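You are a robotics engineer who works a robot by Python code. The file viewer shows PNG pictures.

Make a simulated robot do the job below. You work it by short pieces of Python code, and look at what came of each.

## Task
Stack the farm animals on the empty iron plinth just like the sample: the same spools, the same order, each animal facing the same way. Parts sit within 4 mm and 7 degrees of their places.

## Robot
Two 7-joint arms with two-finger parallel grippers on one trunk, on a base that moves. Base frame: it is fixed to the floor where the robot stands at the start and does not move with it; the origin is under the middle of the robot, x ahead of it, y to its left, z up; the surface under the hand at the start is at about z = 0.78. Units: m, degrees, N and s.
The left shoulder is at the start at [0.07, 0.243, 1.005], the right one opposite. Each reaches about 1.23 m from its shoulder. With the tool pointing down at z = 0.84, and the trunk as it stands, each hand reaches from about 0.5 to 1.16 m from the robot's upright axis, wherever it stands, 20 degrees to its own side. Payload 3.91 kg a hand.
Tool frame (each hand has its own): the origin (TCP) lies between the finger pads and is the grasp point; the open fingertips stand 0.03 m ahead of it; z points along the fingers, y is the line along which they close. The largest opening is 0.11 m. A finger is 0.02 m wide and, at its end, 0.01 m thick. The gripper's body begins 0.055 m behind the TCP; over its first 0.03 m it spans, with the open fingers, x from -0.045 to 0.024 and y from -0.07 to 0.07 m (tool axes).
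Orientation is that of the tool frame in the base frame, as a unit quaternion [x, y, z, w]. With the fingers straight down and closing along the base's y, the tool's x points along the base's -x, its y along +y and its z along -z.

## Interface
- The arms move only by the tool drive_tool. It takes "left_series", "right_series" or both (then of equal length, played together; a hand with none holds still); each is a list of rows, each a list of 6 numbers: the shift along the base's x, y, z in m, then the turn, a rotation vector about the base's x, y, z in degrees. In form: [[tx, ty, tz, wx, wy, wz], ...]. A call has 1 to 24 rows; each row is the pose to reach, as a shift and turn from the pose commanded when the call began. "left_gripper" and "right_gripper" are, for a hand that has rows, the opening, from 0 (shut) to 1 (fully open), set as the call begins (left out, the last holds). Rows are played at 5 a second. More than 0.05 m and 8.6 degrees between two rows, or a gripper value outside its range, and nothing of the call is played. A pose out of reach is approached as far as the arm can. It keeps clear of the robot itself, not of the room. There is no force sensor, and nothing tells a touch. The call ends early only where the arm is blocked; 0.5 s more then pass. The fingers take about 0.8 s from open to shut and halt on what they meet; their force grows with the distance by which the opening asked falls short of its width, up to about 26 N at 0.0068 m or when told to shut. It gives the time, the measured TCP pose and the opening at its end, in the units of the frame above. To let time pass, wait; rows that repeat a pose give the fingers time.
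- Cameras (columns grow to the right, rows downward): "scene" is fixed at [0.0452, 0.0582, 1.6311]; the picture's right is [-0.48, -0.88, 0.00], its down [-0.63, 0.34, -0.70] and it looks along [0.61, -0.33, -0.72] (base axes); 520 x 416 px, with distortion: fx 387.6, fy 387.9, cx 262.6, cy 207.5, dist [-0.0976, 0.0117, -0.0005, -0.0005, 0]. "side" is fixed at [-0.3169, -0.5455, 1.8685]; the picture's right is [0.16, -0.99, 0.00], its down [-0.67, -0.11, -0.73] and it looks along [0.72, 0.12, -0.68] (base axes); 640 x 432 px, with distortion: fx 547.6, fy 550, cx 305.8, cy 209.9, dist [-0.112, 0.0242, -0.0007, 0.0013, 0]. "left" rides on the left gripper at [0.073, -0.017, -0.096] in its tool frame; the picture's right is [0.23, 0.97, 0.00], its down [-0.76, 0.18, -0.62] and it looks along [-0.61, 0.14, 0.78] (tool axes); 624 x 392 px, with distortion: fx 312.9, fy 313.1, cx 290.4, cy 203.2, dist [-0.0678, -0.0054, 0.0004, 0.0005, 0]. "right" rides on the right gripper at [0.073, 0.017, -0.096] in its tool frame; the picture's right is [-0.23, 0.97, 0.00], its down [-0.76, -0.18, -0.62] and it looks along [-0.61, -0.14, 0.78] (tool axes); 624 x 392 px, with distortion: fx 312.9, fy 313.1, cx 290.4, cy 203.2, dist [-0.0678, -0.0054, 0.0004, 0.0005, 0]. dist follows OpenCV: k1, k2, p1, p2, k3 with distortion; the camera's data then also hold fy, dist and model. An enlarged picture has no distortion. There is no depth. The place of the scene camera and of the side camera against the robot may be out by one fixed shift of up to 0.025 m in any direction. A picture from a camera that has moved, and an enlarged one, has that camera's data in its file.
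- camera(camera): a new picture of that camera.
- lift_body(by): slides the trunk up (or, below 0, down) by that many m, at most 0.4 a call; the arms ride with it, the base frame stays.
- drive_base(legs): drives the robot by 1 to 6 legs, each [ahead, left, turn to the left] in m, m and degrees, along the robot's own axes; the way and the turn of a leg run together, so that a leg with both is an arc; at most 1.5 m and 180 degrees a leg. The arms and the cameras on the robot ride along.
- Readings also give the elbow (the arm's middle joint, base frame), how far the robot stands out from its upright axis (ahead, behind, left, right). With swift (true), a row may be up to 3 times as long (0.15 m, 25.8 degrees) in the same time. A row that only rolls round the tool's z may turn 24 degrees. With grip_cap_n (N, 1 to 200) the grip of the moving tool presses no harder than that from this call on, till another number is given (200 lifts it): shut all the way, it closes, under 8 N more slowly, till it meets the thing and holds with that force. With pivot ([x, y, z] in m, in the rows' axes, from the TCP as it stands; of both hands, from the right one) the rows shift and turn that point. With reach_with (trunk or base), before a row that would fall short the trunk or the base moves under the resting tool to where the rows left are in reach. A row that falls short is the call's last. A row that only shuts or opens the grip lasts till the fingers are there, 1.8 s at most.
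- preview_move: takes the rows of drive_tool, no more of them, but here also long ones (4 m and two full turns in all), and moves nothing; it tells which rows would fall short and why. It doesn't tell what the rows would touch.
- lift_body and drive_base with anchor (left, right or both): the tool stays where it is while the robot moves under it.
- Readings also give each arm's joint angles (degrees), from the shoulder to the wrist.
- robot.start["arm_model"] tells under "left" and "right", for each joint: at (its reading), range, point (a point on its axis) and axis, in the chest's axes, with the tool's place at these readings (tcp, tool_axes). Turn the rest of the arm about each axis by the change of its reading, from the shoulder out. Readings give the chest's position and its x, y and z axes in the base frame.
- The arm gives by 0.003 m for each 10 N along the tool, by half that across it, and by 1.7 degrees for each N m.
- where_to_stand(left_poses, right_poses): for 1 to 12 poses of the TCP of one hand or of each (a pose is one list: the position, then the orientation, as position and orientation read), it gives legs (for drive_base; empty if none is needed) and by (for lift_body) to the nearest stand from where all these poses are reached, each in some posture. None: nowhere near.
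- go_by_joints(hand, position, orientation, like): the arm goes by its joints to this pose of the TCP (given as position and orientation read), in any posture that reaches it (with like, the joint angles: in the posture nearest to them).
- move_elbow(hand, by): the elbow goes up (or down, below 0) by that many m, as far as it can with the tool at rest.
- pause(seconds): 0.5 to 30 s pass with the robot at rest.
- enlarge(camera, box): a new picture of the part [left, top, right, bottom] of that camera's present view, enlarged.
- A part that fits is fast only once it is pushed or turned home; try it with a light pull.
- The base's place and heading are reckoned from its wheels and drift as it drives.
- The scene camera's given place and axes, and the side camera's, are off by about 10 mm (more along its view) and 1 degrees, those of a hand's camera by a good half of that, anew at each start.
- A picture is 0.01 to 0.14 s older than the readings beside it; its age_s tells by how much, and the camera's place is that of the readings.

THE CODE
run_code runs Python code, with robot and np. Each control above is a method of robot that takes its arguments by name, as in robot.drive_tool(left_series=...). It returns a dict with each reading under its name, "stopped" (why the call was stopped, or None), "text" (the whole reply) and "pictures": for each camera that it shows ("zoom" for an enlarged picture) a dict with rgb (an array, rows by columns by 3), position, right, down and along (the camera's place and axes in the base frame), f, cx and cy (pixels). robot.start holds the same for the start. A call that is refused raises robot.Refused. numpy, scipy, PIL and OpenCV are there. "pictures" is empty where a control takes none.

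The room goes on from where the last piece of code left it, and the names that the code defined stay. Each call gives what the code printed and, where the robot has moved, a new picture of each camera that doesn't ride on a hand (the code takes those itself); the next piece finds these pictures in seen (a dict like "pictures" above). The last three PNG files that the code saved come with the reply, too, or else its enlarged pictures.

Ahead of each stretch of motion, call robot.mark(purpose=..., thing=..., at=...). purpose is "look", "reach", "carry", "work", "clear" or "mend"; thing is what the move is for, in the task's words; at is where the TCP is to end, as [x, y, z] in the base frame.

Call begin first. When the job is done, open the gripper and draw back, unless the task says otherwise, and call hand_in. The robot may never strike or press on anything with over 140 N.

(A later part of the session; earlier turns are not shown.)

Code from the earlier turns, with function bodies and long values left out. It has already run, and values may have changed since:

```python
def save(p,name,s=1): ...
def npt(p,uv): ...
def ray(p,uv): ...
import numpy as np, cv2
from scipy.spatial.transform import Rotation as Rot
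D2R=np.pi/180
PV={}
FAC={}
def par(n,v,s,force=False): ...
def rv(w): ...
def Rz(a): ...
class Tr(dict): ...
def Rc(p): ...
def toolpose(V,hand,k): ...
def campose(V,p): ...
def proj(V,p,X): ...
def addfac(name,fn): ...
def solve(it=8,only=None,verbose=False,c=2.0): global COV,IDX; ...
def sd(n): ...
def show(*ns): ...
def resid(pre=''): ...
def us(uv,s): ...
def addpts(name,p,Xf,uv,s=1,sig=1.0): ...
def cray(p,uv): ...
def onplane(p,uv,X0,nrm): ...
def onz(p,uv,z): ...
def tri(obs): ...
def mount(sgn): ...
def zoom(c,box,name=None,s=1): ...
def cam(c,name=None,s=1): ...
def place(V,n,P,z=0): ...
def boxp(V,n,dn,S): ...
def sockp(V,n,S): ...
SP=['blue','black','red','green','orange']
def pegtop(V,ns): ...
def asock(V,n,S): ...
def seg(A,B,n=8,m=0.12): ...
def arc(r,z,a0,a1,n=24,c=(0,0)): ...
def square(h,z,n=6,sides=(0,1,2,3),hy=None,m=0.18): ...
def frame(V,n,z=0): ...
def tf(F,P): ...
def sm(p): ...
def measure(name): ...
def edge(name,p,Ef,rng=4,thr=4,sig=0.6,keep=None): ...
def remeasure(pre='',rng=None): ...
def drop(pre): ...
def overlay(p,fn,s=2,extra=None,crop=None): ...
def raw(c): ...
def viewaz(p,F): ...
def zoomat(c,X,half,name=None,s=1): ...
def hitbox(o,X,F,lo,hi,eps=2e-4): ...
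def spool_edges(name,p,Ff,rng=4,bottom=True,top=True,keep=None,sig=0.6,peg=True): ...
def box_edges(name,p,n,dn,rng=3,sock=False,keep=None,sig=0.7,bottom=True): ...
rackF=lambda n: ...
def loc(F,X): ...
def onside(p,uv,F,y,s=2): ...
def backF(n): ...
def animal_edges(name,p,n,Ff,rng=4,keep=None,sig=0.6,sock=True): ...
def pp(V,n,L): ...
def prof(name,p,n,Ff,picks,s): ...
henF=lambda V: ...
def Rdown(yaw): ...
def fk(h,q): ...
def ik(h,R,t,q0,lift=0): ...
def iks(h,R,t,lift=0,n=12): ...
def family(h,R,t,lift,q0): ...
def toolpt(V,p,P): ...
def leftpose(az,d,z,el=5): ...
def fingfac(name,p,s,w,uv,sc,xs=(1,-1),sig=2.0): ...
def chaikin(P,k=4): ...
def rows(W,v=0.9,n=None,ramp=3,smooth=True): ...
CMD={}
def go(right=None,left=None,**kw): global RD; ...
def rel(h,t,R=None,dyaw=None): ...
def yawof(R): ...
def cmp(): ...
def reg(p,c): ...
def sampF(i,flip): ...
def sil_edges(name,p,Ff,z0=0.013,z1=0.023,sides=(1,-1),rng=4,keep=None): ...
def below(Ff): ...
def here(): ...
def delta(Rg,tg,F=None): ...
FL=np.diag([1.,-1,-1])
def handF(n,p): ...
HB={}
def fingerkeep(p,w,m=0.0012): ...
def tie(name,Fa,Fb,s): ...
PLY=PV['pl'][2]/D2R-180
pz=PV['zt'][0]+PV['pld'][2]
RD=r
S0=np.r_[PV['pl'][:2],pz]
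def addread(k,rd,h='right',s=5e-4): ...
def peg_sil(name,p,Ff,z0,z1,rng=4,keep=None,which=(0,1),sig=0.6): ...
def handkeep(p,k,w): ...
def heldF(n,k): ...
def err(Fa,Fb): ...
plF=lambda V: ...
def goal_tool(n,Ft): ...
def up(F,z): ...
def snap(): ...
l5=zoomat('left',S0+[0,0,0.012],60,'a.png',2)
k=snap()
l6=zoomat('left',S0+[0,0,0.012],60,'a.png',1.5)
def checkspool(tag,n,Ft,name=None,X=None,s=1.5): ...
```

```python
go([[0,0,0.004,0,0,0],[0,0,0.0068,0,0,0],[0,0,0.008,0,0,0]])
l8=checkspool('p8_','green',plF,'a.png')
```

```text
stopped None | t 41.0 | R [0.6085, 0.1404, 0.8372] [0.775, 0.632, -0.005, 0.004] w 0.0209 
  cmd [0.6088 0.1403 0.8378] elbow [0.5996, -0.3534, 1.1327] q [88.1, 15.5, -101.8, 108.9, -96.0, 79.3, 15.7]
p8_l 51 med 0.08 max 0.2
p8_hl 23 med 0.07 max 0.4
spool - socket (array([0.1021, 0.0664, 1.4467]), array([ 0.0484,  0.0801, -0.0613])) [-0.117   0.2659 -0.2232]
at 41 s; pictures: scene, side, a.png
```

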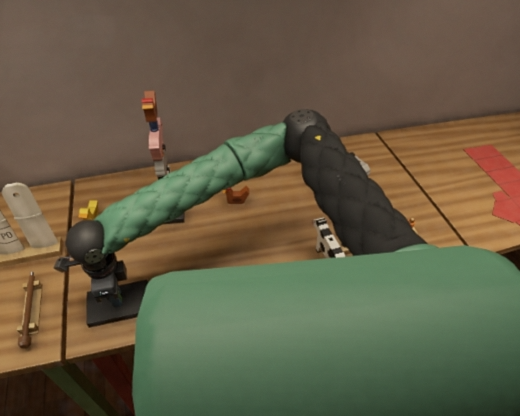

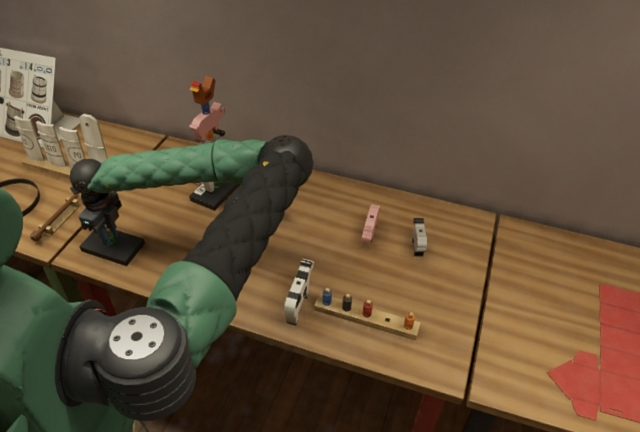

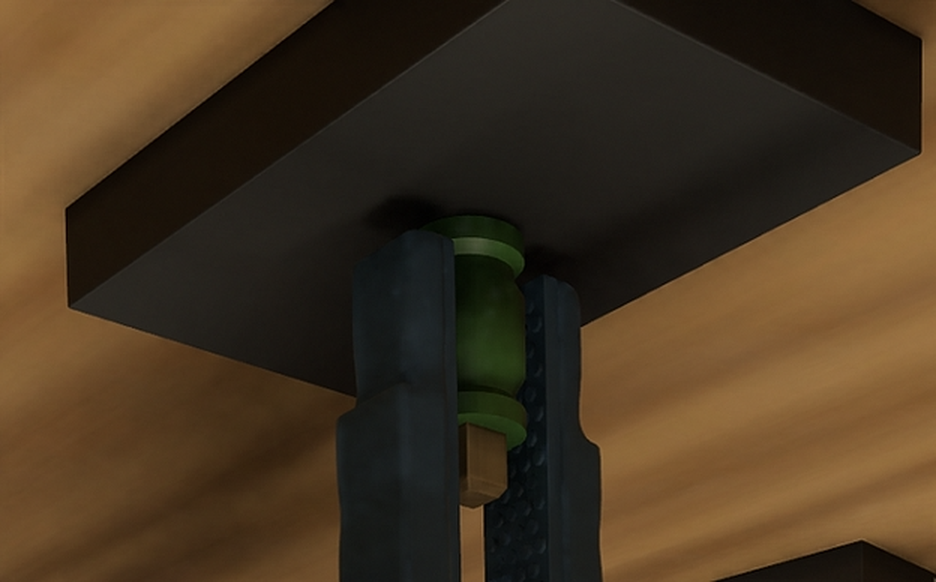

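```python
go([[0,0,-0.002,0,0,0]])
robot.mark(purpose='clear',thing='green spool',at=[float(PV['pl'][0]),float(PV['pl'][1]),0.90])
go([[0]*6],right_gripper=0.42)
def relp(t,yaw): return np.r_[np.array(t)-CMD['right'][1],0,0,yaw-YAW]
YAW=PLY
cy=PV['cow'][2]/D2R; cp=np.r_[PV['cow'][:2],0.915]; t0=CMD['right'][1]
last=relp(cp,cy); last[3:]=Rot.from_matrix(Rdown(cy)@CMD['right'][0].T).as_rotvec(degrees=True)
A=rows([relp(t0+[0,0,0.05],YAW),relp(t0+[0,0,0.09],YAW),relp([0.59,0.05,0.955],YAW+15),relp([0.505,-0.36,0.955],cy-3),last])
print(len(A),A[:6])
back=[list(relp([cp[0],cp[1],0.87],cy)),list(relp([cp[0],cp[1],0.95],cy)),list(relp([0.608,0.141,0.95],PLY))]
print(robot.preview_move(right_series=A[::2].tolist()+back)['text'])
```

```text
stopped None | t 41.5 | R [0.6083, 0.1412, 0.8359] [0.775, 0.632, -0.005, 0.004] w 0.0209 
  cmd [0.6088 0.1403 0.8358] elbow [0.5996, -0.3534, 1.1327] q [88.0, 15.5, -101.9, 108.8, -96.1, 79.3, 15.7]
stopped None | t 42.1 | R [0.609, 0.1402, 0.8345] [0.775, 0.632, -0.006, 0.004] w 0.0458 
  cmd [0.6088 0.1403 0.8358] elbow [0.5985, -0.3507, 1.1292] q [88.0, 15.5, -101.9, 108.7, -96.0, 79.3, 15.6]
17 [[ 0.      0.      0.0145  0.      0.      0.    ]
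 [ 0.      0.      0.0434  0.      0.      0.    ]
 [-0.0014 -0.0068  0.0847  0.      0.      1.1314]
 [-0.0092 -0.0443  0.1043  0.      0.      7.3573]
 [-0.0179 -0.086   0.112   0.      0.     14.5842]
 [-0.0266 -0.1278  0.1154  0.      0.     22.0452]]
every row is in reach
at 42 s; pictures: scene, side
```

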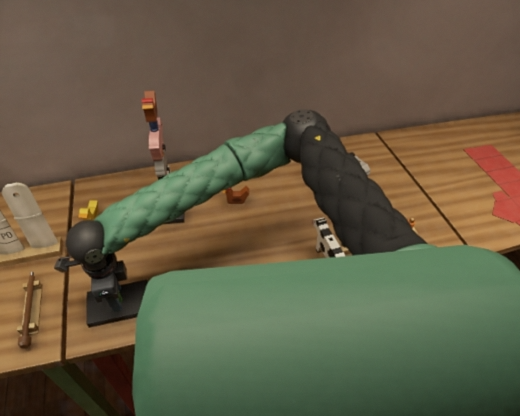

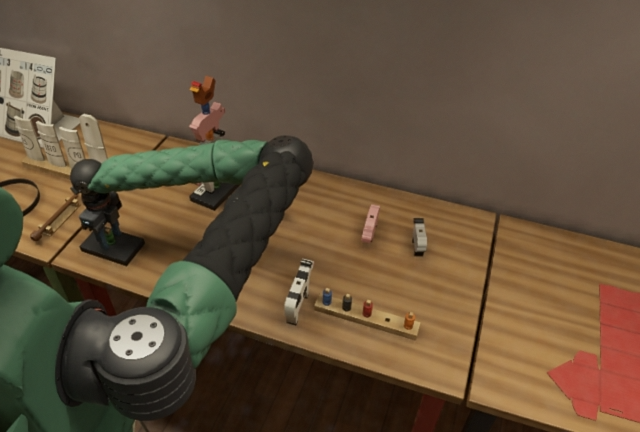

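```python
STK={}
def stackF(n): 
    def f(V):
        q=V['s_'+n]; R,t=plF(V); return R@rv(q[3:])@Rz(STK[n][1]),t+R@(q[:3]+[0,0,STK[n][0]])
    return f
def addstack(n,z,flip=0,s=(5e-4,5e-4,4e-4,0.01,0.01,0.03)):
    STK[n]=(z,flip*np.pi); par('s_'+n,np.zeros(6),s)
def plinth_r(tag,p,w,extra=None):
    hk=fingerkeep(p,w); o=campose(PV,p)[1]; F=plF(PV)
    kp=lambda X,u:hk(X,u)&~hitbox(o,X,F,[-.012,-.012,0.001],[.012,.012,.05])&(True if extra is None else extra(X,u))
    box_edges(tag,p,'pl','pld',8,keep=kp,bottom=False,sig=1)
addstack('green',0)
k=snap()
r9=zoomat('right',S0+[0,0,0.03],190); r9a=zoomat('right',S0+[0,0,0.028],95)
plinth_r('p9_pl',r9,0.046); solve(); remeasure('p9_',4); solve()
spool_edges('p9_sp',r9a,stackF('green'),rng=10,keep=fingerkeep(r9a,0.046),sig=1.0)
solve(); remeasure('p9_',3); solve(); resid('p9_'); show('s_green')
robot.mark(purpose='reach',thing='cow',at=[*map(float,PV['cow'][:2]),0.87])
go(A)
k=snap()
l10=zoomat('left',S0+[0,0,0.02],60)
box_edges('p10_l',l10,'pl','pld',8); solve(); remeasure('p10_',4); solve()
spool_edges('p10_sp',l10,stackF('green'),rng=5); peg_sil('p10_pg',l10,stackF('green'),0.040,0.045); sil_edges('p10_si',l10,stackF('green'))
solve(); remeasure('p10_',3); solve(); resid('p10_'); show('s_green')
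r10=zoomat('right',backF('cow')(PV)[1],150)
animal_edges('p10_cow',r10,'cow',backF('cow'),rng=10,keep=fingerkeep(r10,0.046),sig=1); solve(); remeasure('p10_cow',4); solve(); resid('p10_cow')
print('cow in tool',loc(here(),backF('cow')(PV)[1])*1000,PV['cow'][2]/D2R,yawof(here()[0]))
overlay(l10,'a.png',1.5);overlay(r10,'b.png',1.5)
```

```text
p9_pl 20 med 0.16 max 0.4
p9_sp 65 med 0.14 max 3.5
s_green [-0.51 -0.19  0.11  0.62 -0.66 16.23] +- [ 0.27  0.13  0.23  2.76  2.8  13.43]
stopped None | t 46.5 | R [0.4973, -0.3904, 0.9141] [0.075, 0.997, 0.001, -0.001] w 0.0458 
  cmd [ 0.4968 -0.3907  0.915 ] elbow [0.175, -0.7732, 1.1569] q [96.0, 82.7, -103.2, 137.1, -94.8, 84.3, -116.8]
p10_l 49 med 0.06 max 4.7
p10_sp 63 med 0.23 max 5.5
p10_pg 16 med 0.31 max 0.6
p10_si 16 med 0.53 max 1.3
s_green [-0.3  -0.18  0.13  2.49  1.75 14.8 ] +- [ 0.15  0.11  0.09  1.98  2.05 12.46]
p10_cow 75 med 0.17 max 1.6
cow in tool [[ 0.5535  0.1099 46.0819]] -8.727058349886002 -8.69112455391776
at 47 s; pictures: scene, side, a.png, b.png
```

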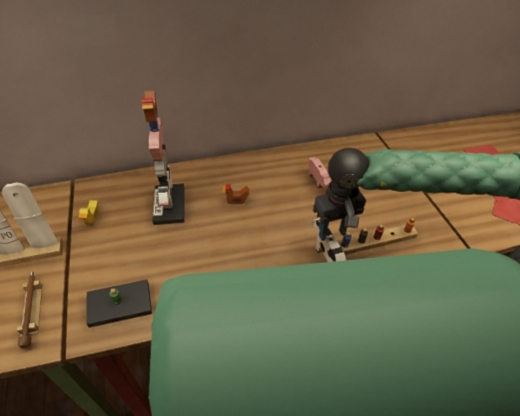

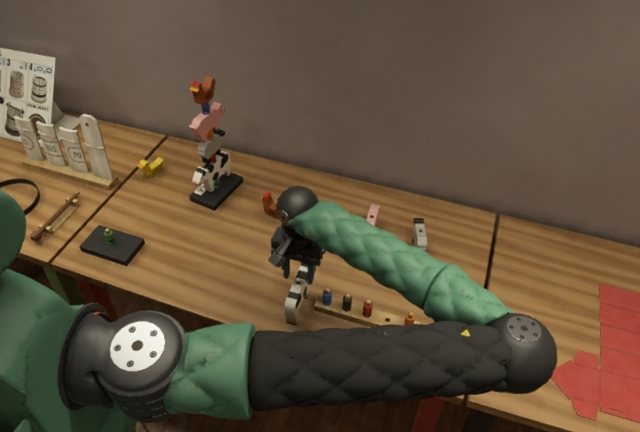

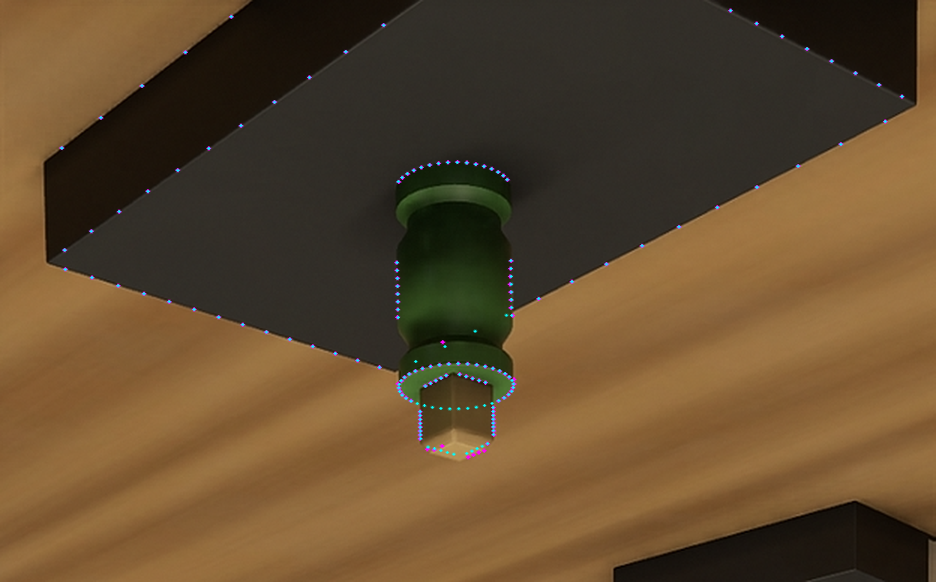

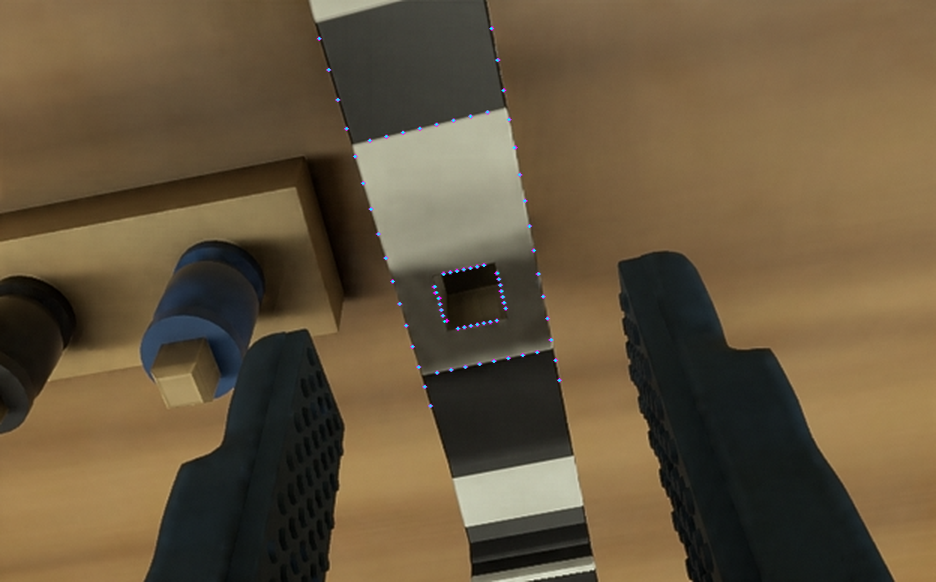

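```python
d=delta(Rdown(PV['cow'][2]/D2R),backF('cow')(PV)[1]+[0,0,0.001]); print(d)
go(rows([d*[1,1,0.4,1,1,1],d],n=4))
go([[0]*6],right_gripper=0.0)
k=snap()
HB['cow']=np.diag([-1.,1,-1]); par('h_cow',[0,0,0.001,0,0,0],[0.003]*3+[2*D2R]*3)
r11=zoomat('right',backF('cow')(PV)[1]+[-0.012,0,0],200)
animal_edges('p11_cow',r11,'cow',heldF('cow',k),rng=10,keep=fingerkeep(r11,0.023),sig=1)
tie('tc',heldF('cow',k),backF('cow'),[7e-4,7e-4,3e-4,0.005,0.005,0.01])
solve(); remeasure('p11_',4); solve(); resid('p11_'); show('h_cow'); print(err(heldF('cow',k)(PV),backF('cow')(PV)))
overlay(r11,'a.png',2)
```

```text
[-0.0006  0.0002 -0.0451 -0.0438 -0.0589 -0.036 ]
stopped None | t 47.6 | R [0.4981, -0.3902, 0.8705] [0.075, 0.997, 0.001, -0.001] w 0.0458 
  cmd [ 0.4962 -0.3905  0.8699] elbow [0.1802, -0.7726, 1.1489] q [91.8, 82.0, -104.9, 136.3, -99.4, 80.6, -116.3]
stopped None | t 48.6 | R [0.4983, -0.3898, 0.8708] [0.075, 0.997, 0.001, -0.001] w 0.0237 
  cmd [ 0.4962 -0.3905  0.8699] elbow [0.1802, -0.7726, 1.1489] q [91.8, 82.0, -104.8, 136.3, -99.4, 80.6, -116.3]
p11_cow 60 med 0.14 max 2.4
h_cow [-0.34  0.01  2.3  -2.33 -0.94 -2.87] +- [0.29 0.13 0.69 5.12 4.14 2.77]
(array([1.09  , 0.4561, 0.0212]), array([ 0.0228,  0.0401, -0.0444]))
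at 49 s; pictures: scene, side, a.png
```

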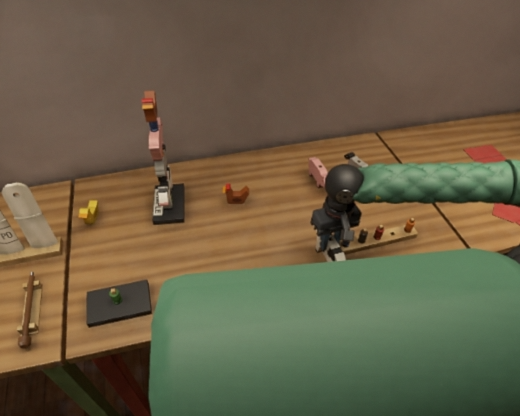

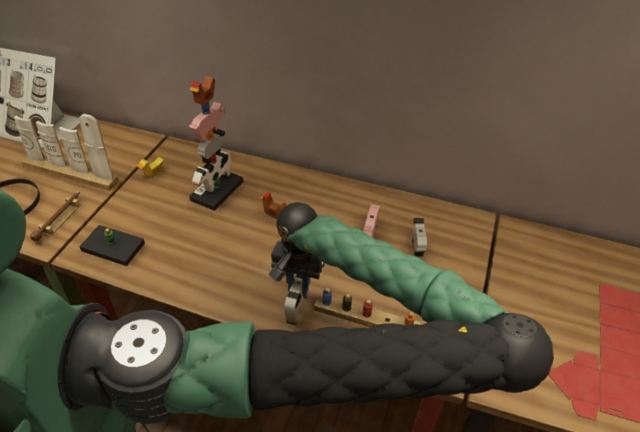

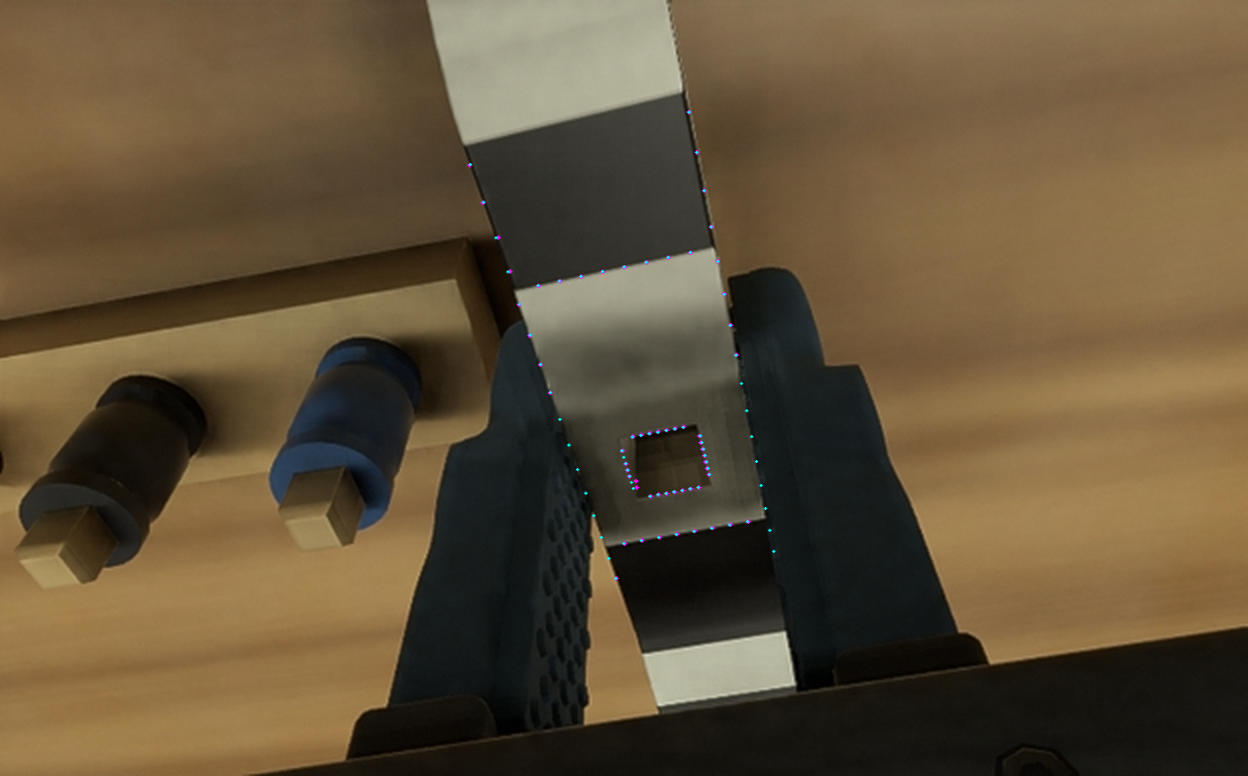

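```python
CB=0.0565
def shift(Ff,z): 
    def f(V): R,t=Ff(V); return R,t+R[:,2]*z
    return f
def target(below_n,dz,flip,gap):
    """level frame on the axis of the part below"""
    R,t=stackF(below_n)(PV); return plF(PV)[0]@Rz(np.pi*flip),t+R[:,2]*(PV['spd'][1] if below_n in SP else 0)+[0,0,dz+gap]
def to_row(Rg,tg,yaw_hint=None,off=np.zeros(3)):
    w=Rot.from_matrix(Rg@CMD['right'][0].T).as_rotvec(degrees=True)
    return np.r_[tg+off-CMD['right'][1],w]
Rg,tg=goal_tool('cow',target('green',CB,1,0.020)); print(tg,yawof(Rg))
e=to_row(Rg,tg); print(e)
t0=CMD['right'][1]
def wp(t,f,e): return np.r_[np.array(t)-t0,e[3:]*f]
A=rows([wp(t0+[0,0,0.04],0,e),wp(t0+[0,0.01,0.10],0,e),wp([0.53,-0.27,0.985],0.2,e),wp([tg[0]-0.004,tg[1]-0.03,0.985],1,e),wp([tg[0],tg[1],0.965],1,e),wp([tg[0],tg[1],0.94],1,e),e],v=0.85,ramp=4)
print(len(A)); print(A[-7:]-e)
pv=robot.preview_move(right_series=A.tolist())['text']; print(pv)
robot.mark(purpose='carry',thing='cow',at=[float(tg[0]),float(tg[1]),float(tg[2]-0.02)])
if pv.startswith('every'): go(A)
k=snap()
l12=zoomat('left',S0+[0,0,0.055],110,'a.png',2)
r12=zoomat('right',heldF('cow',k)(PV)[1]+[0,0.012,0],260,'b.png',2)
s12=zoomat('side',S0+[0,0,0.055],53,'c.png',2)
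```

```text
[0.6084 0.1407 0.9138] -101.41013047684328
[  0.1122   0.5313   0.0438   0.216   -0.0781 -92.6681]
20
[[-0.0234 -0.1291  0.0705 -0.0455  0.0164 19.5045]
 [-0.016  -0.0907  0.0695 -0.0288  0.0104 12.3397]
 [-0.0084 -0.0508  0.0673 -0.0121  0.0044  5.1926]
 [-0.0015 -0.0113  0.0586  0.      0.      0.    ]
 [ 0.      0.      0.0312  0.      0.      0.    ]
 [ 0.      0.      0.0104  0.      0.      0.    ]
 [ 0.      0.      0.      0.      0.      0.    ]]
every row is in reach
stopped None | t 53.5 | R [0.6092, 0.1404, 0.9132] [0.775, 0.632, 0.001, 0.0] w 0.0237 
  cmd [0.6084 0.1407 0.9138] elbow [0.5979, -0.3572, 1.1858] q [94.3, 16.2, -99.7, 110.6, -89.5, 80.4, 15.6]
at 54 s; pictures: scene, side, a.png, b.png, c.png
```

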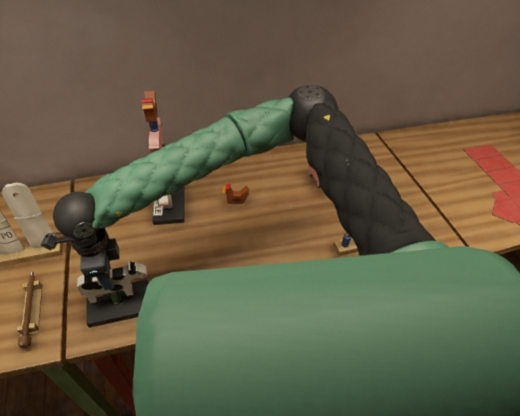

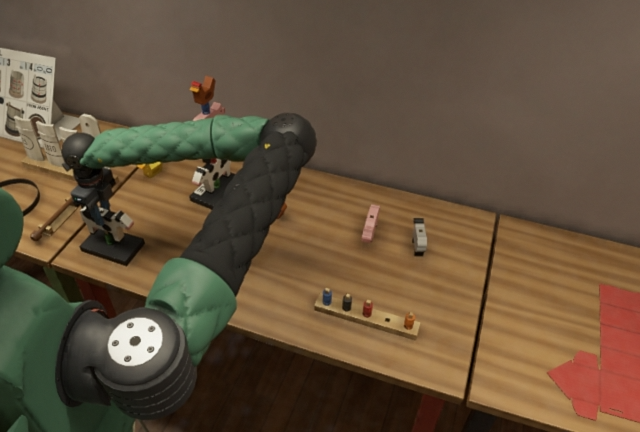

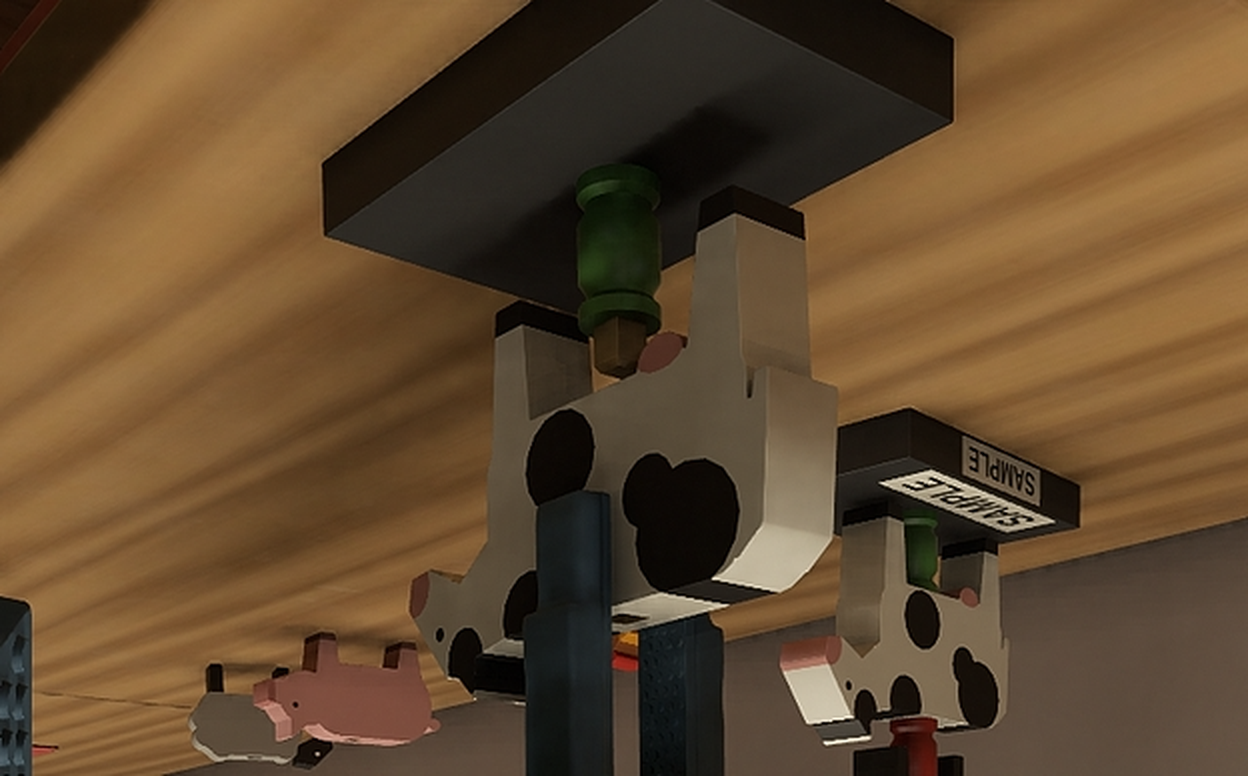

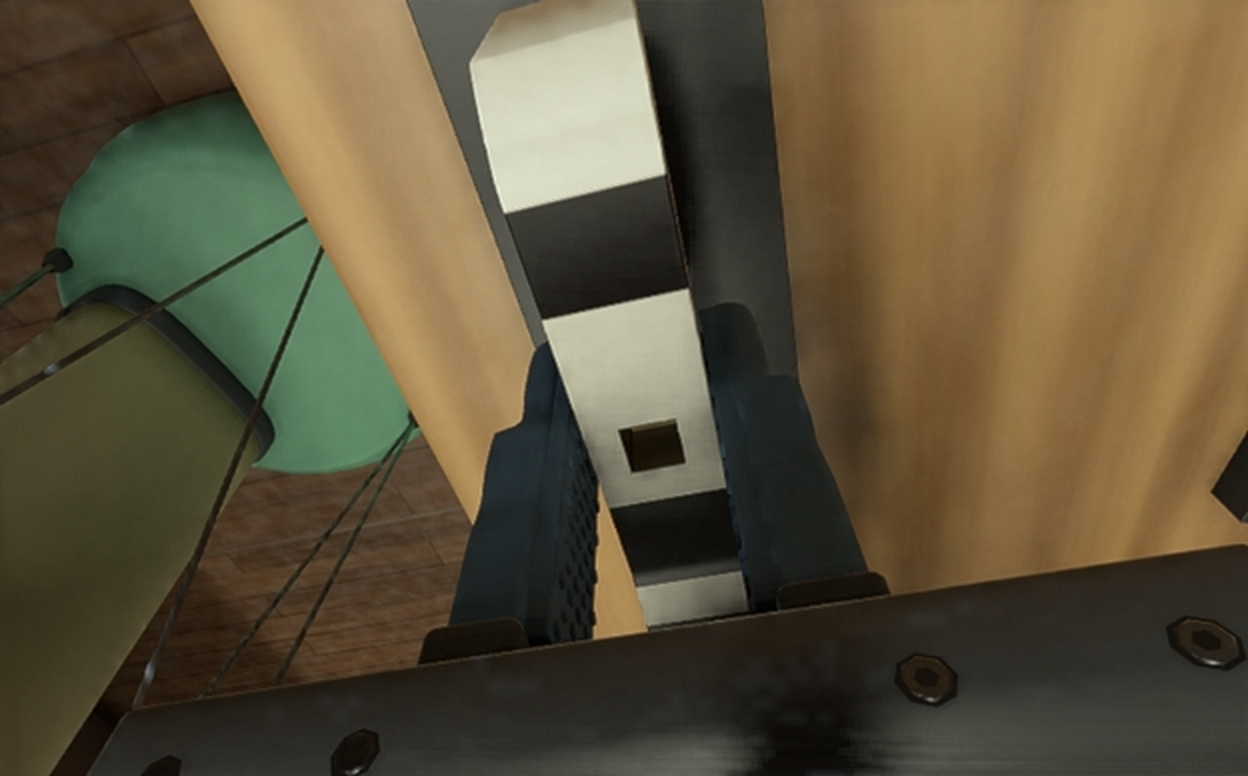

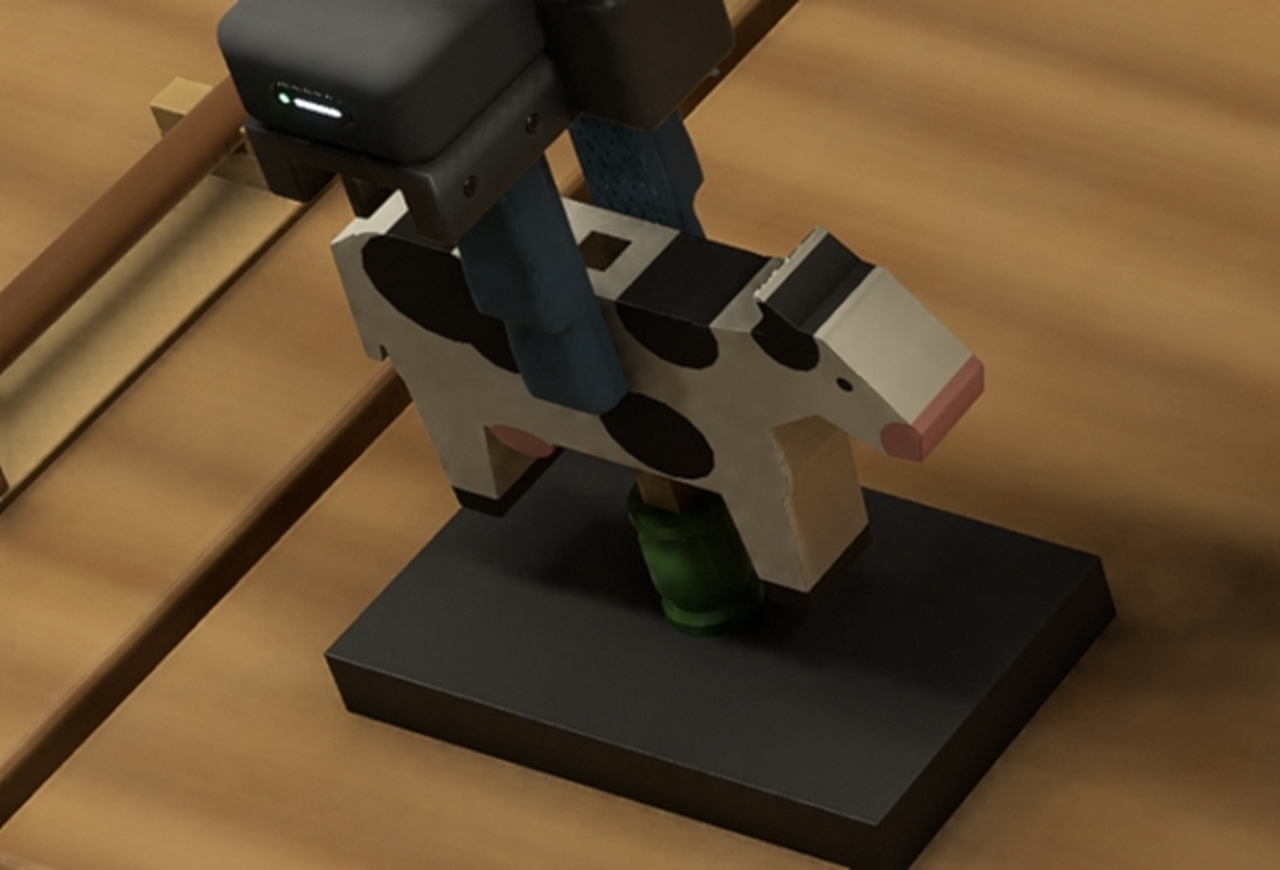

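```python
def anikeep(p,Ff,box):
    def kp(X,u): return ~hitbox(campose(PV,p)[1],X,Ff(PV),box[0],box[1])
    return kp
def AND(*fs): return lambda X,u:np.all([f(X,u) for f in fs],0)
BOX={'cow':([-.068,-.014,-.09],[.09,.014,.012]),'sheep':([-.048,-.014,-.066],[.06,.014,.008]),'pig':([-.06,-.014,-.068],[.065,.014,.008]),'hen':([-.042,-.014,0],[.04,.014,.062]),'sp':([-.012,-.012,0.001],[.012,.012,.05])}
def anchor_views(tag,k,views,occ,w):
    for nm,p in views:
        ks=[anikeep(p,Ff,BOX[b]) for Ff,b in occ]+[fingerkeep(p,w) if p['cam']=='right' else handkeep(p,k,w)]
        box_edges(tag+'pl'+nm,p,'pl','pld',8,keep=AND(*ks),bottom=p['cam']!='right',sig=0.8)
    solve(); remeasure(tag+'pl',4); solve()
occ=[(heldF('cow',k),'cow'),(stackF('green'),'sp')]
anchor_views('p12_',k,[('l',l12),('r',r12),('s',s12)],occ,0.0237)
animal_edges('p12_cowr',r12,'cow',heldF('cow',k),rng=4,keep=fingerkeep(r12,0.023),sig=1); resid('p12_cowr')
prof('p12_cl',l12,'cow',heldF('cow',k),[('hro',-1,(736,213)),('hri',-1,(699,232)),('hro',1,(805,240)),('hfi',-1,(523,323)),('hfo',-1,(495,337)),('bf',-1,(530,418)),('eye',-1,(439,635))],2)
prof('p12_cs',s12,'cow',heldF('cow',k),[('hro',-1,(453,486)),('hri',-1,(497,499)),('hfi',-1,(761,579)),('hfo',-1,(806,592)),('hfo',1,(869,524)),('bf',-1,(721,493)),('eye',-1,(844,384)),('br',-1,(485,426))],2)
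animal_edges('p12_cows',s12,'cow',heldF('cow',k),rng=4,keep=handkeep(s12,k,0.0237))
sil_edges('p12_si',l12,stackF('green'))
solve(); remeasure('p12_',3); solve(); resid('p12_'); show('h_cow','s_green','cow_bf','cow_br')
def pegF(n): return shift(stackF(n),PV['spd'][1])
print('belly - spool top',err(shift(heldF('cow',k),-CB)(PV),(pegF('green')(PV)[0]@Rz(np.pi),pegF('green')(PV)[1])))
overlay(l12,'a.png',1.5,extra=tf(heldF('cow',k)(PV),square(0.0053,-CB)[:,0]));overlay(s12,'b.png',1.5)
```

```text
p12_cowr 61 med 0.17 max 1.2
p12_pll 47 med 0.06 max 0.2
p12_plr 11 med 0.16 max 0.3
p12_pls 50 med 0.17 max 0.7
p12_cowr 61 med 0.14 max 1.3
p12_cl 14 med 0.36 max 0.9
p12_cs 16 med 0.18 max 0.8
p12_cows 25 med 0.19 max 0.6
p12_si 16 med 0.79 max 1.8
h_cow [-0.42 -0.04  2.37  0.61 -2.51 -3.33] +- [0.26 0.12 0.67 2.41 2.55 2.01]
s_green [-0.33 -0.19  0.12  2.64  1.96 14.96] +- [ 0.14  0.11  0.09  1.97  2.04 12.45]
cow_bf [ 24.19 -56.19] +- [0.22 0.27]
cow_br [-39.16 -56.95] +- [0.44 0.41]
belly - spool top (array([ 0.7018, -1.1948, 19.3469]), array([ 0.0211, -0.3515, -1.0104]))
at 54 s; pictures: a.png, b.png
```

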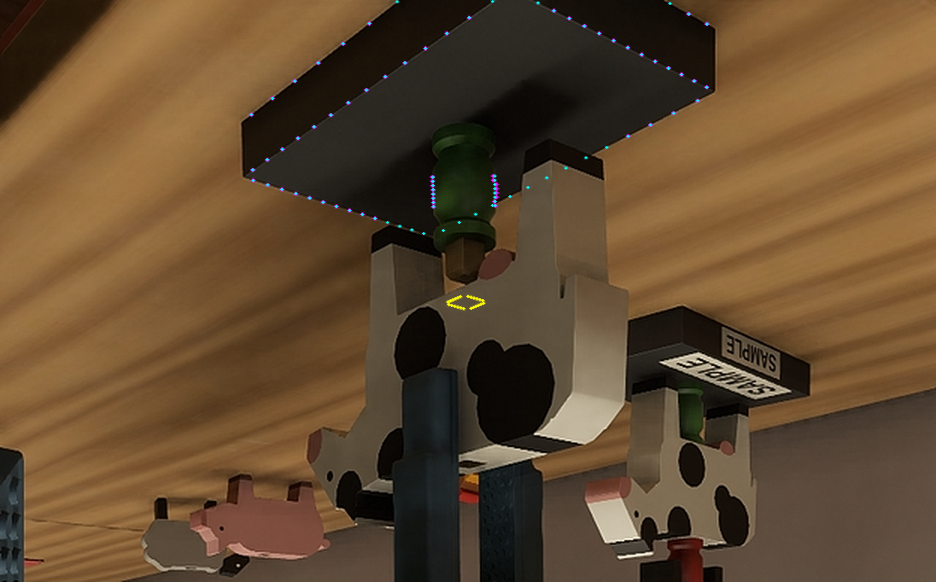

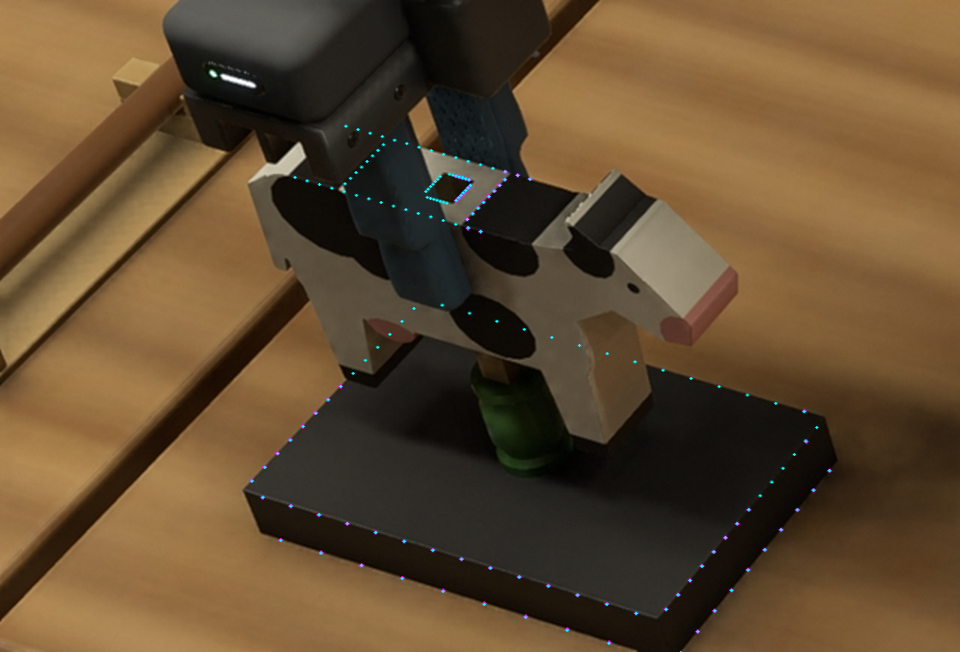

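```python
def insert_rows(d,press=0.001):
    """d: row to the seated pose; sideways part first, then down"""
    z=d[2]; L=[]
    zs=[0.12*z,0.3*z,0.48*z,0.66*z,0.84*z,z,z-press]
    for i,zz in enumerate(zs):
        f=min(1,(i+1)/2); L.append(np.r_[d[:2]*f,zz,d[3:]*f])
    return np.array(L)
Ft=target('green',CB,1,0); Ft=(Ft[0]@Rz(0.4*D2R),Ft[1])
Rg,tg=goal_tool('cow',Ft); d=delta(Rg,tg); print(d)
go(insert_rows(d))
k=snap()
l13=zoomat('left',S0+[0,0,0.045],110,'a.png',2)
s13=zoomat('side',S0+[0,0,0.045],53)
occ=[(heldF('cow',k),'cow'),(stackF('green'),'sp')]
anchor_views('p13_',k,[('l',l13),('s',s13)],occ,0.0237)
def prof_edges(name,p,n,Ff,pairs,side,rng=4,keep=None,cross=()):
    def Ef(V):
        L=[seg(*pp(V,n,[(a,side),(b,side)]),8) for a,b in pairs]+[seg(*pp(V,n,[(a,1),(a,-1)]),8) for a in cross]
        return tf(Ff(V),np.concatenate(L))
    edge(name,p,Ef,rng,keep=keep)
CP=[('hro','hri'),('hfi','hfo'),('hfi','bf')]
prof_edges('p13_cl',l13,'cow',heldF('cow',k),CP,-1,5,cross=['hro']); prof_edges('p13_cs',s13,'cow',heldF('cow',k),CP,-1,5,cross=['hfo'])
animal_edges('p13_cows',s13,'cow',heldF('cow',k),rng=4,keep=handkeep(s13,k,0.0237))
solve(); remeasure('p13_',3); solve(); resid('p13_')
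print('belly - spool top',err(shift(heldF('cow',k),-CB)(PV),(pegF('green')(PV)[0]@Rz(np.pi),pegF('green')(PV)[1])))
overlay(s13,'b.png',1.5)
```

```text
[-0.0005  0.0011 -0.0193  0.0588  0.1804  0.5537]
stopped None | t 55.2 | R [0.6074, 0.1415, 0.8921] [0.772, 0.635, 0.0, -0.001] w 0.0237 
  cmd [0.6079 0.1419 0.8934] elbow [0.603, -0.3557, 1.1797] q [93.3, 15.8, -101.1, 110.2, -90.9, 79.1, 15.3]
p13_pll 45 med 0.04 max 0.2
p13_pls 48 med 0.26 max 1.2
p13_cl 32 med 0.12 max 0.5
p13_cs 32 med 0.18 max 0.7
p13_cows 23 med 0.14 max 0.5
belly - spool top (array([ 0.0265,  0.1886, -0.3482]), array([-0.14  , -0.1829, -0.5796]))
at 55 s; pictures: scene, side, a.png, b.png
```

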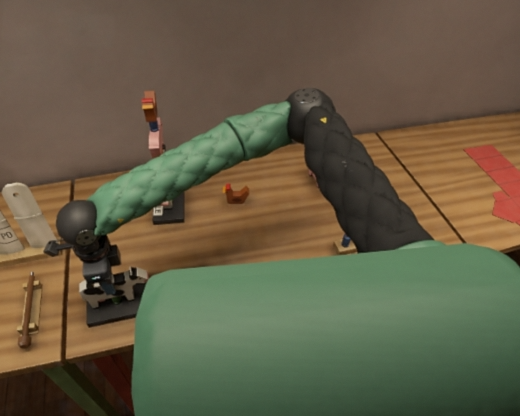

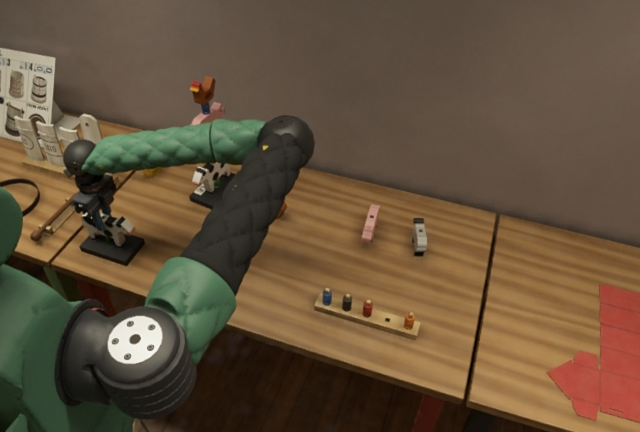

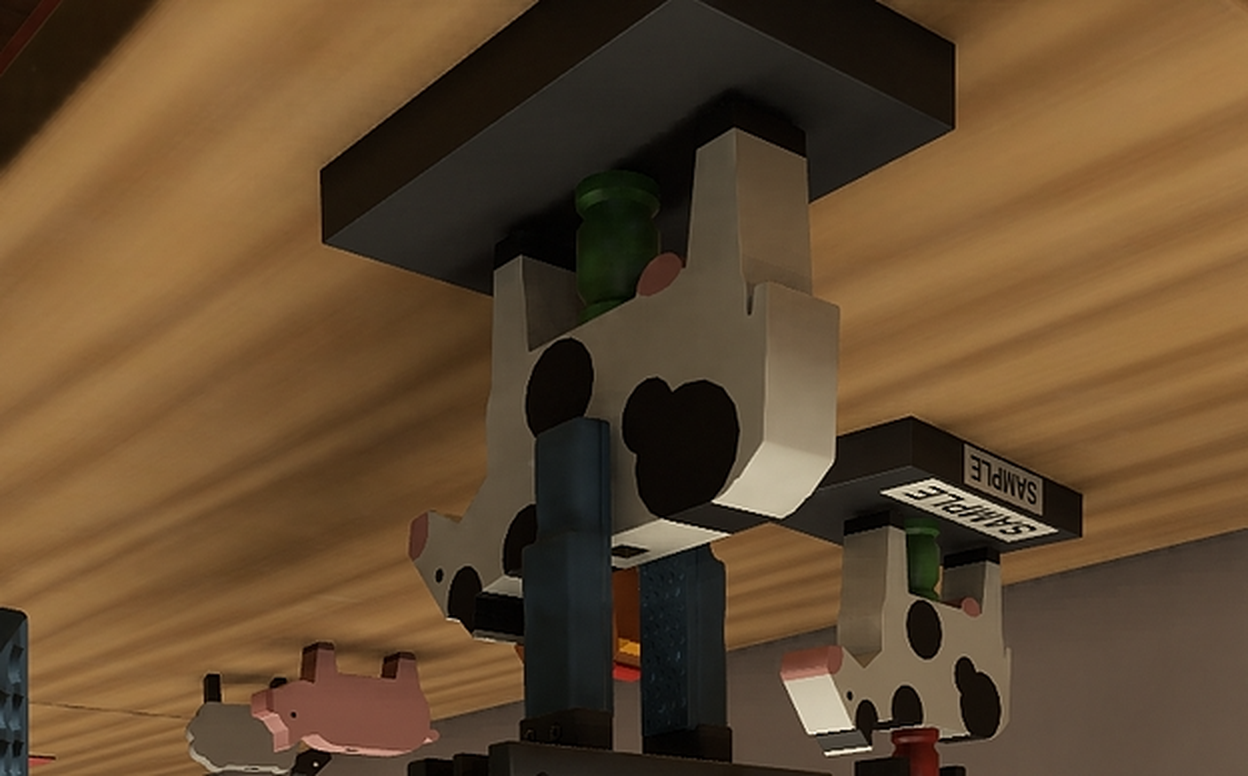

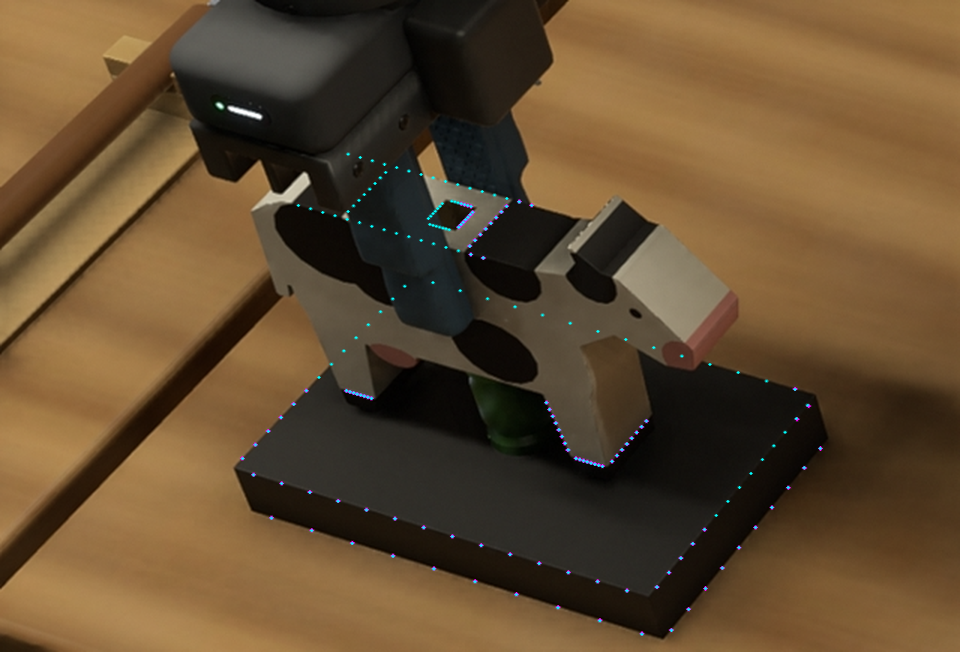

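```python
CB=0.0561
robot.mark(purpose='clear',thing='cow',at=[float(PV['pl'][0]),float(PV['pl'][1]),0.95])
go([[0]*6],right_gripper=0.42)
k=snap(); addstack('cow',0.0359+CB,1,s=(8e-4,8e-4,5e-4,0.008,0.008,0.03))
l14=zoomat('left',S0+[0,0,0.045],110); s14=zoomat('side',S0+[0,0,0.045],53); r14=zoomat('right',S0+[0,0.012,0.092],240)
occ=[(stackF('cow'),'cow'),(stackF('green'),'sp')]
anchor_views('p14_',k,[('l',l14),('s',s14),('r',r14)],occ,0.046)
prof_edges('p14_cl',l14,'cow',stackF('cow'),CP,-1,5,cross=['hro']); prof_edges('p14_cs',s14,'cow',stackF('cow'),CP,-1,5,cross=['hfo'])
animal_edges('p14_cows',s14,'cow',stackF('cow'),rng=4,keep=handkeep(s14,k,0.046))
animal_edges('p14_cowr',r14,'cow',stackF('cow'),rng=6,keep=fingerkeep(r14,0.046),sig=1)
solve(); remeasure('p14_',3); solve(); resid('p14_'); show('s_cow')
def spool_top(n): return frame(PV,n,PV['rackd'][2]+PV['spd'][1])[1]
RY=PV['rack'][2]/D2R-180
def to_rack(n,zc):
    global t0
    t0=CMD['right'][1]; tp=spool_top(n); e=to_row(Rdown(RY),tp+[0,0,0.055])
    return rows([wp(t0+[0,0,0.04],0,e),wp(t0+[0,0,0.075],0,e),wp([t0[0]-0.015,t0[1]-0.10,max(zc,t0[2]+0.075)],0.2,e),wp([tp[0]+0.008,tp[1]+0.06,0.95],1,e),e]),e
A,e=to_rack('red',0.97); print(len(A))
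back=[list(e+[0,0,-0.055,0,0,0]),list(e+[0,0,0.05,0,0,0]),[0,0,0.1,0,0,0]]
pv=robot.preview_move(right_series=A[1::2].tolist()+[list(e)]+back)['text']; print(pv)
robot.mark(purpose='reach',thing='red spool',at=[*map(float,PV['red'][:2]),0.836])
if pv.startswith('every'): go(A)
overlay(r14,'a.png',1.5)
```

```text
stopped None | t 55.9 | R [0.607, 0.1412, 0.8921] [0.772, 0.635, -0.001, -0.001] w 0.0458 
  cmd [0.6079 0.1419 0.8934] elbow [0.5997, -0.3582, 1.1818] q [93.3, 15.8, -101.1, 110.2, -90.8, 79.2, 15.3]
p14_pll 45 med 0.05 max 0.2
p14_pls 48 med 0.22 max 1.0
p14_plr 10 med 0.10 max 0.4
p14_cl 32 med 0.09 max 0.3
p14_cs 32 med 0.15 max 0.5
p14_cows 33 med 0.19 max 0.6
p14_cowr 76 med 0.18 max 0.7
s_cow [-0.25  0.34  0.03 -1.48  1.53  5.22] +- [0.11 0.11 0.13 1.67 2.18 2.  ]
20
every row is in reach
stopped None | t 61.1 | R [0.4867, -0.5554, 0.8894] [0.774, 0.633, 0.001, -0.001] w 0.0458 
  cmd [ 0.4853 -0.5555  0.8902] elbow [0.0394, -0.7821, 1.1393] q [94.9, 96.9, -103.3, 128.1, -95.7, 83.5, -46.9]
at 61 s; pictures: scene, side, a.png
```

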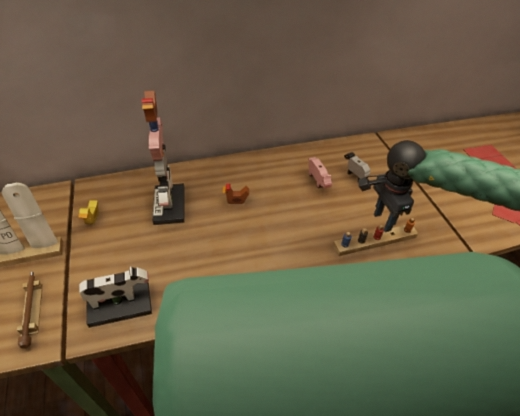

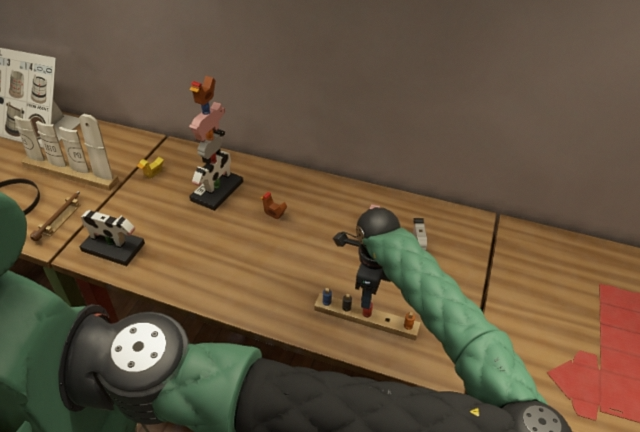

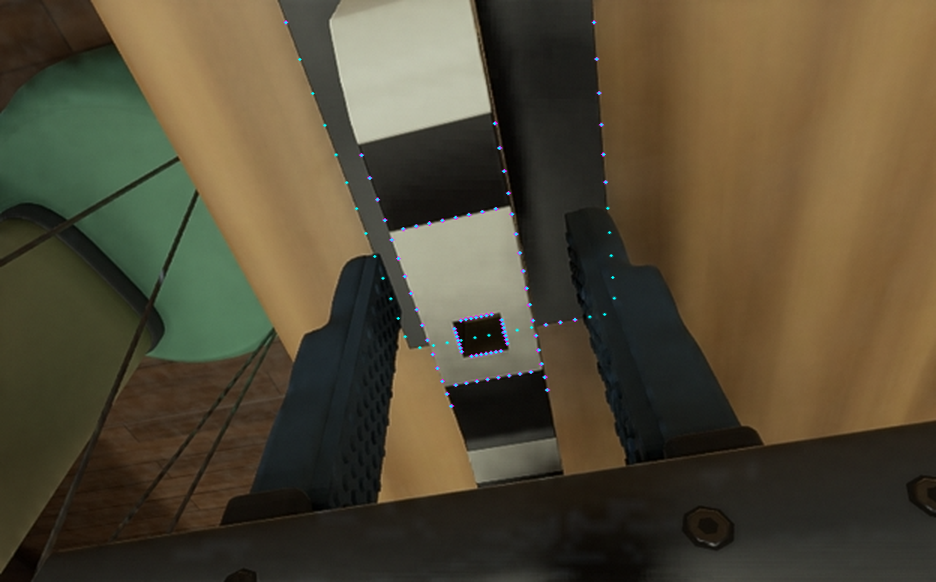

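```python
def hover_spool(n,tag):
    k=snap(); par(n+'2',PV[n],[1e-3,1e-3,0.02])
    r=zoomat('right',spool_top(n)+[0,0,-0.005],110)
    spool_edges(tag+'sp',r,rackF(n+'2'),rng=10,keep=fingerkeep(r,0.046),sig=1)
    solve(); remeasure(tag,6); solve(); remeasure(tag,3); solve(); resid(tag)
    print(n,'moved',(PV[n+'2']-PV[n])*1000,'in tool',loc(here(),spool_top(n+'2'))*1000)
    overlay(r,'a.png',1.5)
    return np.median(np.abs(FAC[tag+'sp'][0](PV)))
def grip_spool(n,tag):
    d=delta(Rdown(RY),spool_top(n+'2')+[0,0,0.001]); print(d)
    go(rows([d*[1,1,0.4,1,1,1],d],n=4))
    go([[0]*6],right_gripper=0.0)
    k=snap(); HB[n]=FL; par('h_'+n,[0,0,0.0365,0,0,0],[0.003]*3+[2*D2R]*3)
    r=zoomat('right',spool_top(n)+[0,0,-0.008],95)
    spool_edges(tag+'h',r,heldF(n,k),rng=12,keep=fingerkeep(r,0.021),sig=1.0)
    tie('t'+n,heldF(n,k),rackF(n+'2'),[7e-4,7e-4,5e-4,0.01,0.01,0.02])
    solve()
    for r_ in (6,3): remeasure(tag,r_); solve()
    resid(tag); show('h_'+n); print(err(heldF(n,k)(PV),rackF(n+'2')(PV))); overlay(r,'b.png',1.5)
m=hover_spool('red','p15_')
if m<0.6: grip_spool('red','p16_')
```

```text
p15_sp 66 med 0.17 max 1.8
red moved [ 0.2299 -0.0591  7.0612] in tool [[-0.6055 -1.0373 54.7832]]
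[-0.0011 -0.0002 -0.0538 -0.2219  0.0311  0.137 ]
stopped None | t 62.3 | R [0.4848, -0.5548, 0.8362] [0.774, 0.633, -0.004, -0.001] w 0.0458 
  cmd [ 0.4842 -0.5557  0.8365] elbow [0.0584, -0.7837, 1.1395] q [90.4, 95.6, -105.9, 127.0, -99.7, 77.9, -46.0]
stopped None | t 63.3 | R [0.4849, -0.5545, 0.836] [0.774, 0.633, -0.002, 0.003] w 0.0209 
  cmd [ 0.4842 -0.5557  0.8365] elbow [0.0517, -0.786, 1.1411] q [90.2, 95.6, -105.9, 127.2, -100.1, 77.7, -45.8]
p16_h 43 med 0.45 max 2.6
h_red [ 0.19 -0.01 36.33 -0.25 -8.69 -0.07] +- [ 0.24  0.13  0.67  2.35  2.87 11.8 ]
(array([-0.3149,  0.5493,  0.1488]), array([ 0.0829, -0.1788, -0.1348]))
at 63 s; pictures: scene, side, a.png, b.png
```

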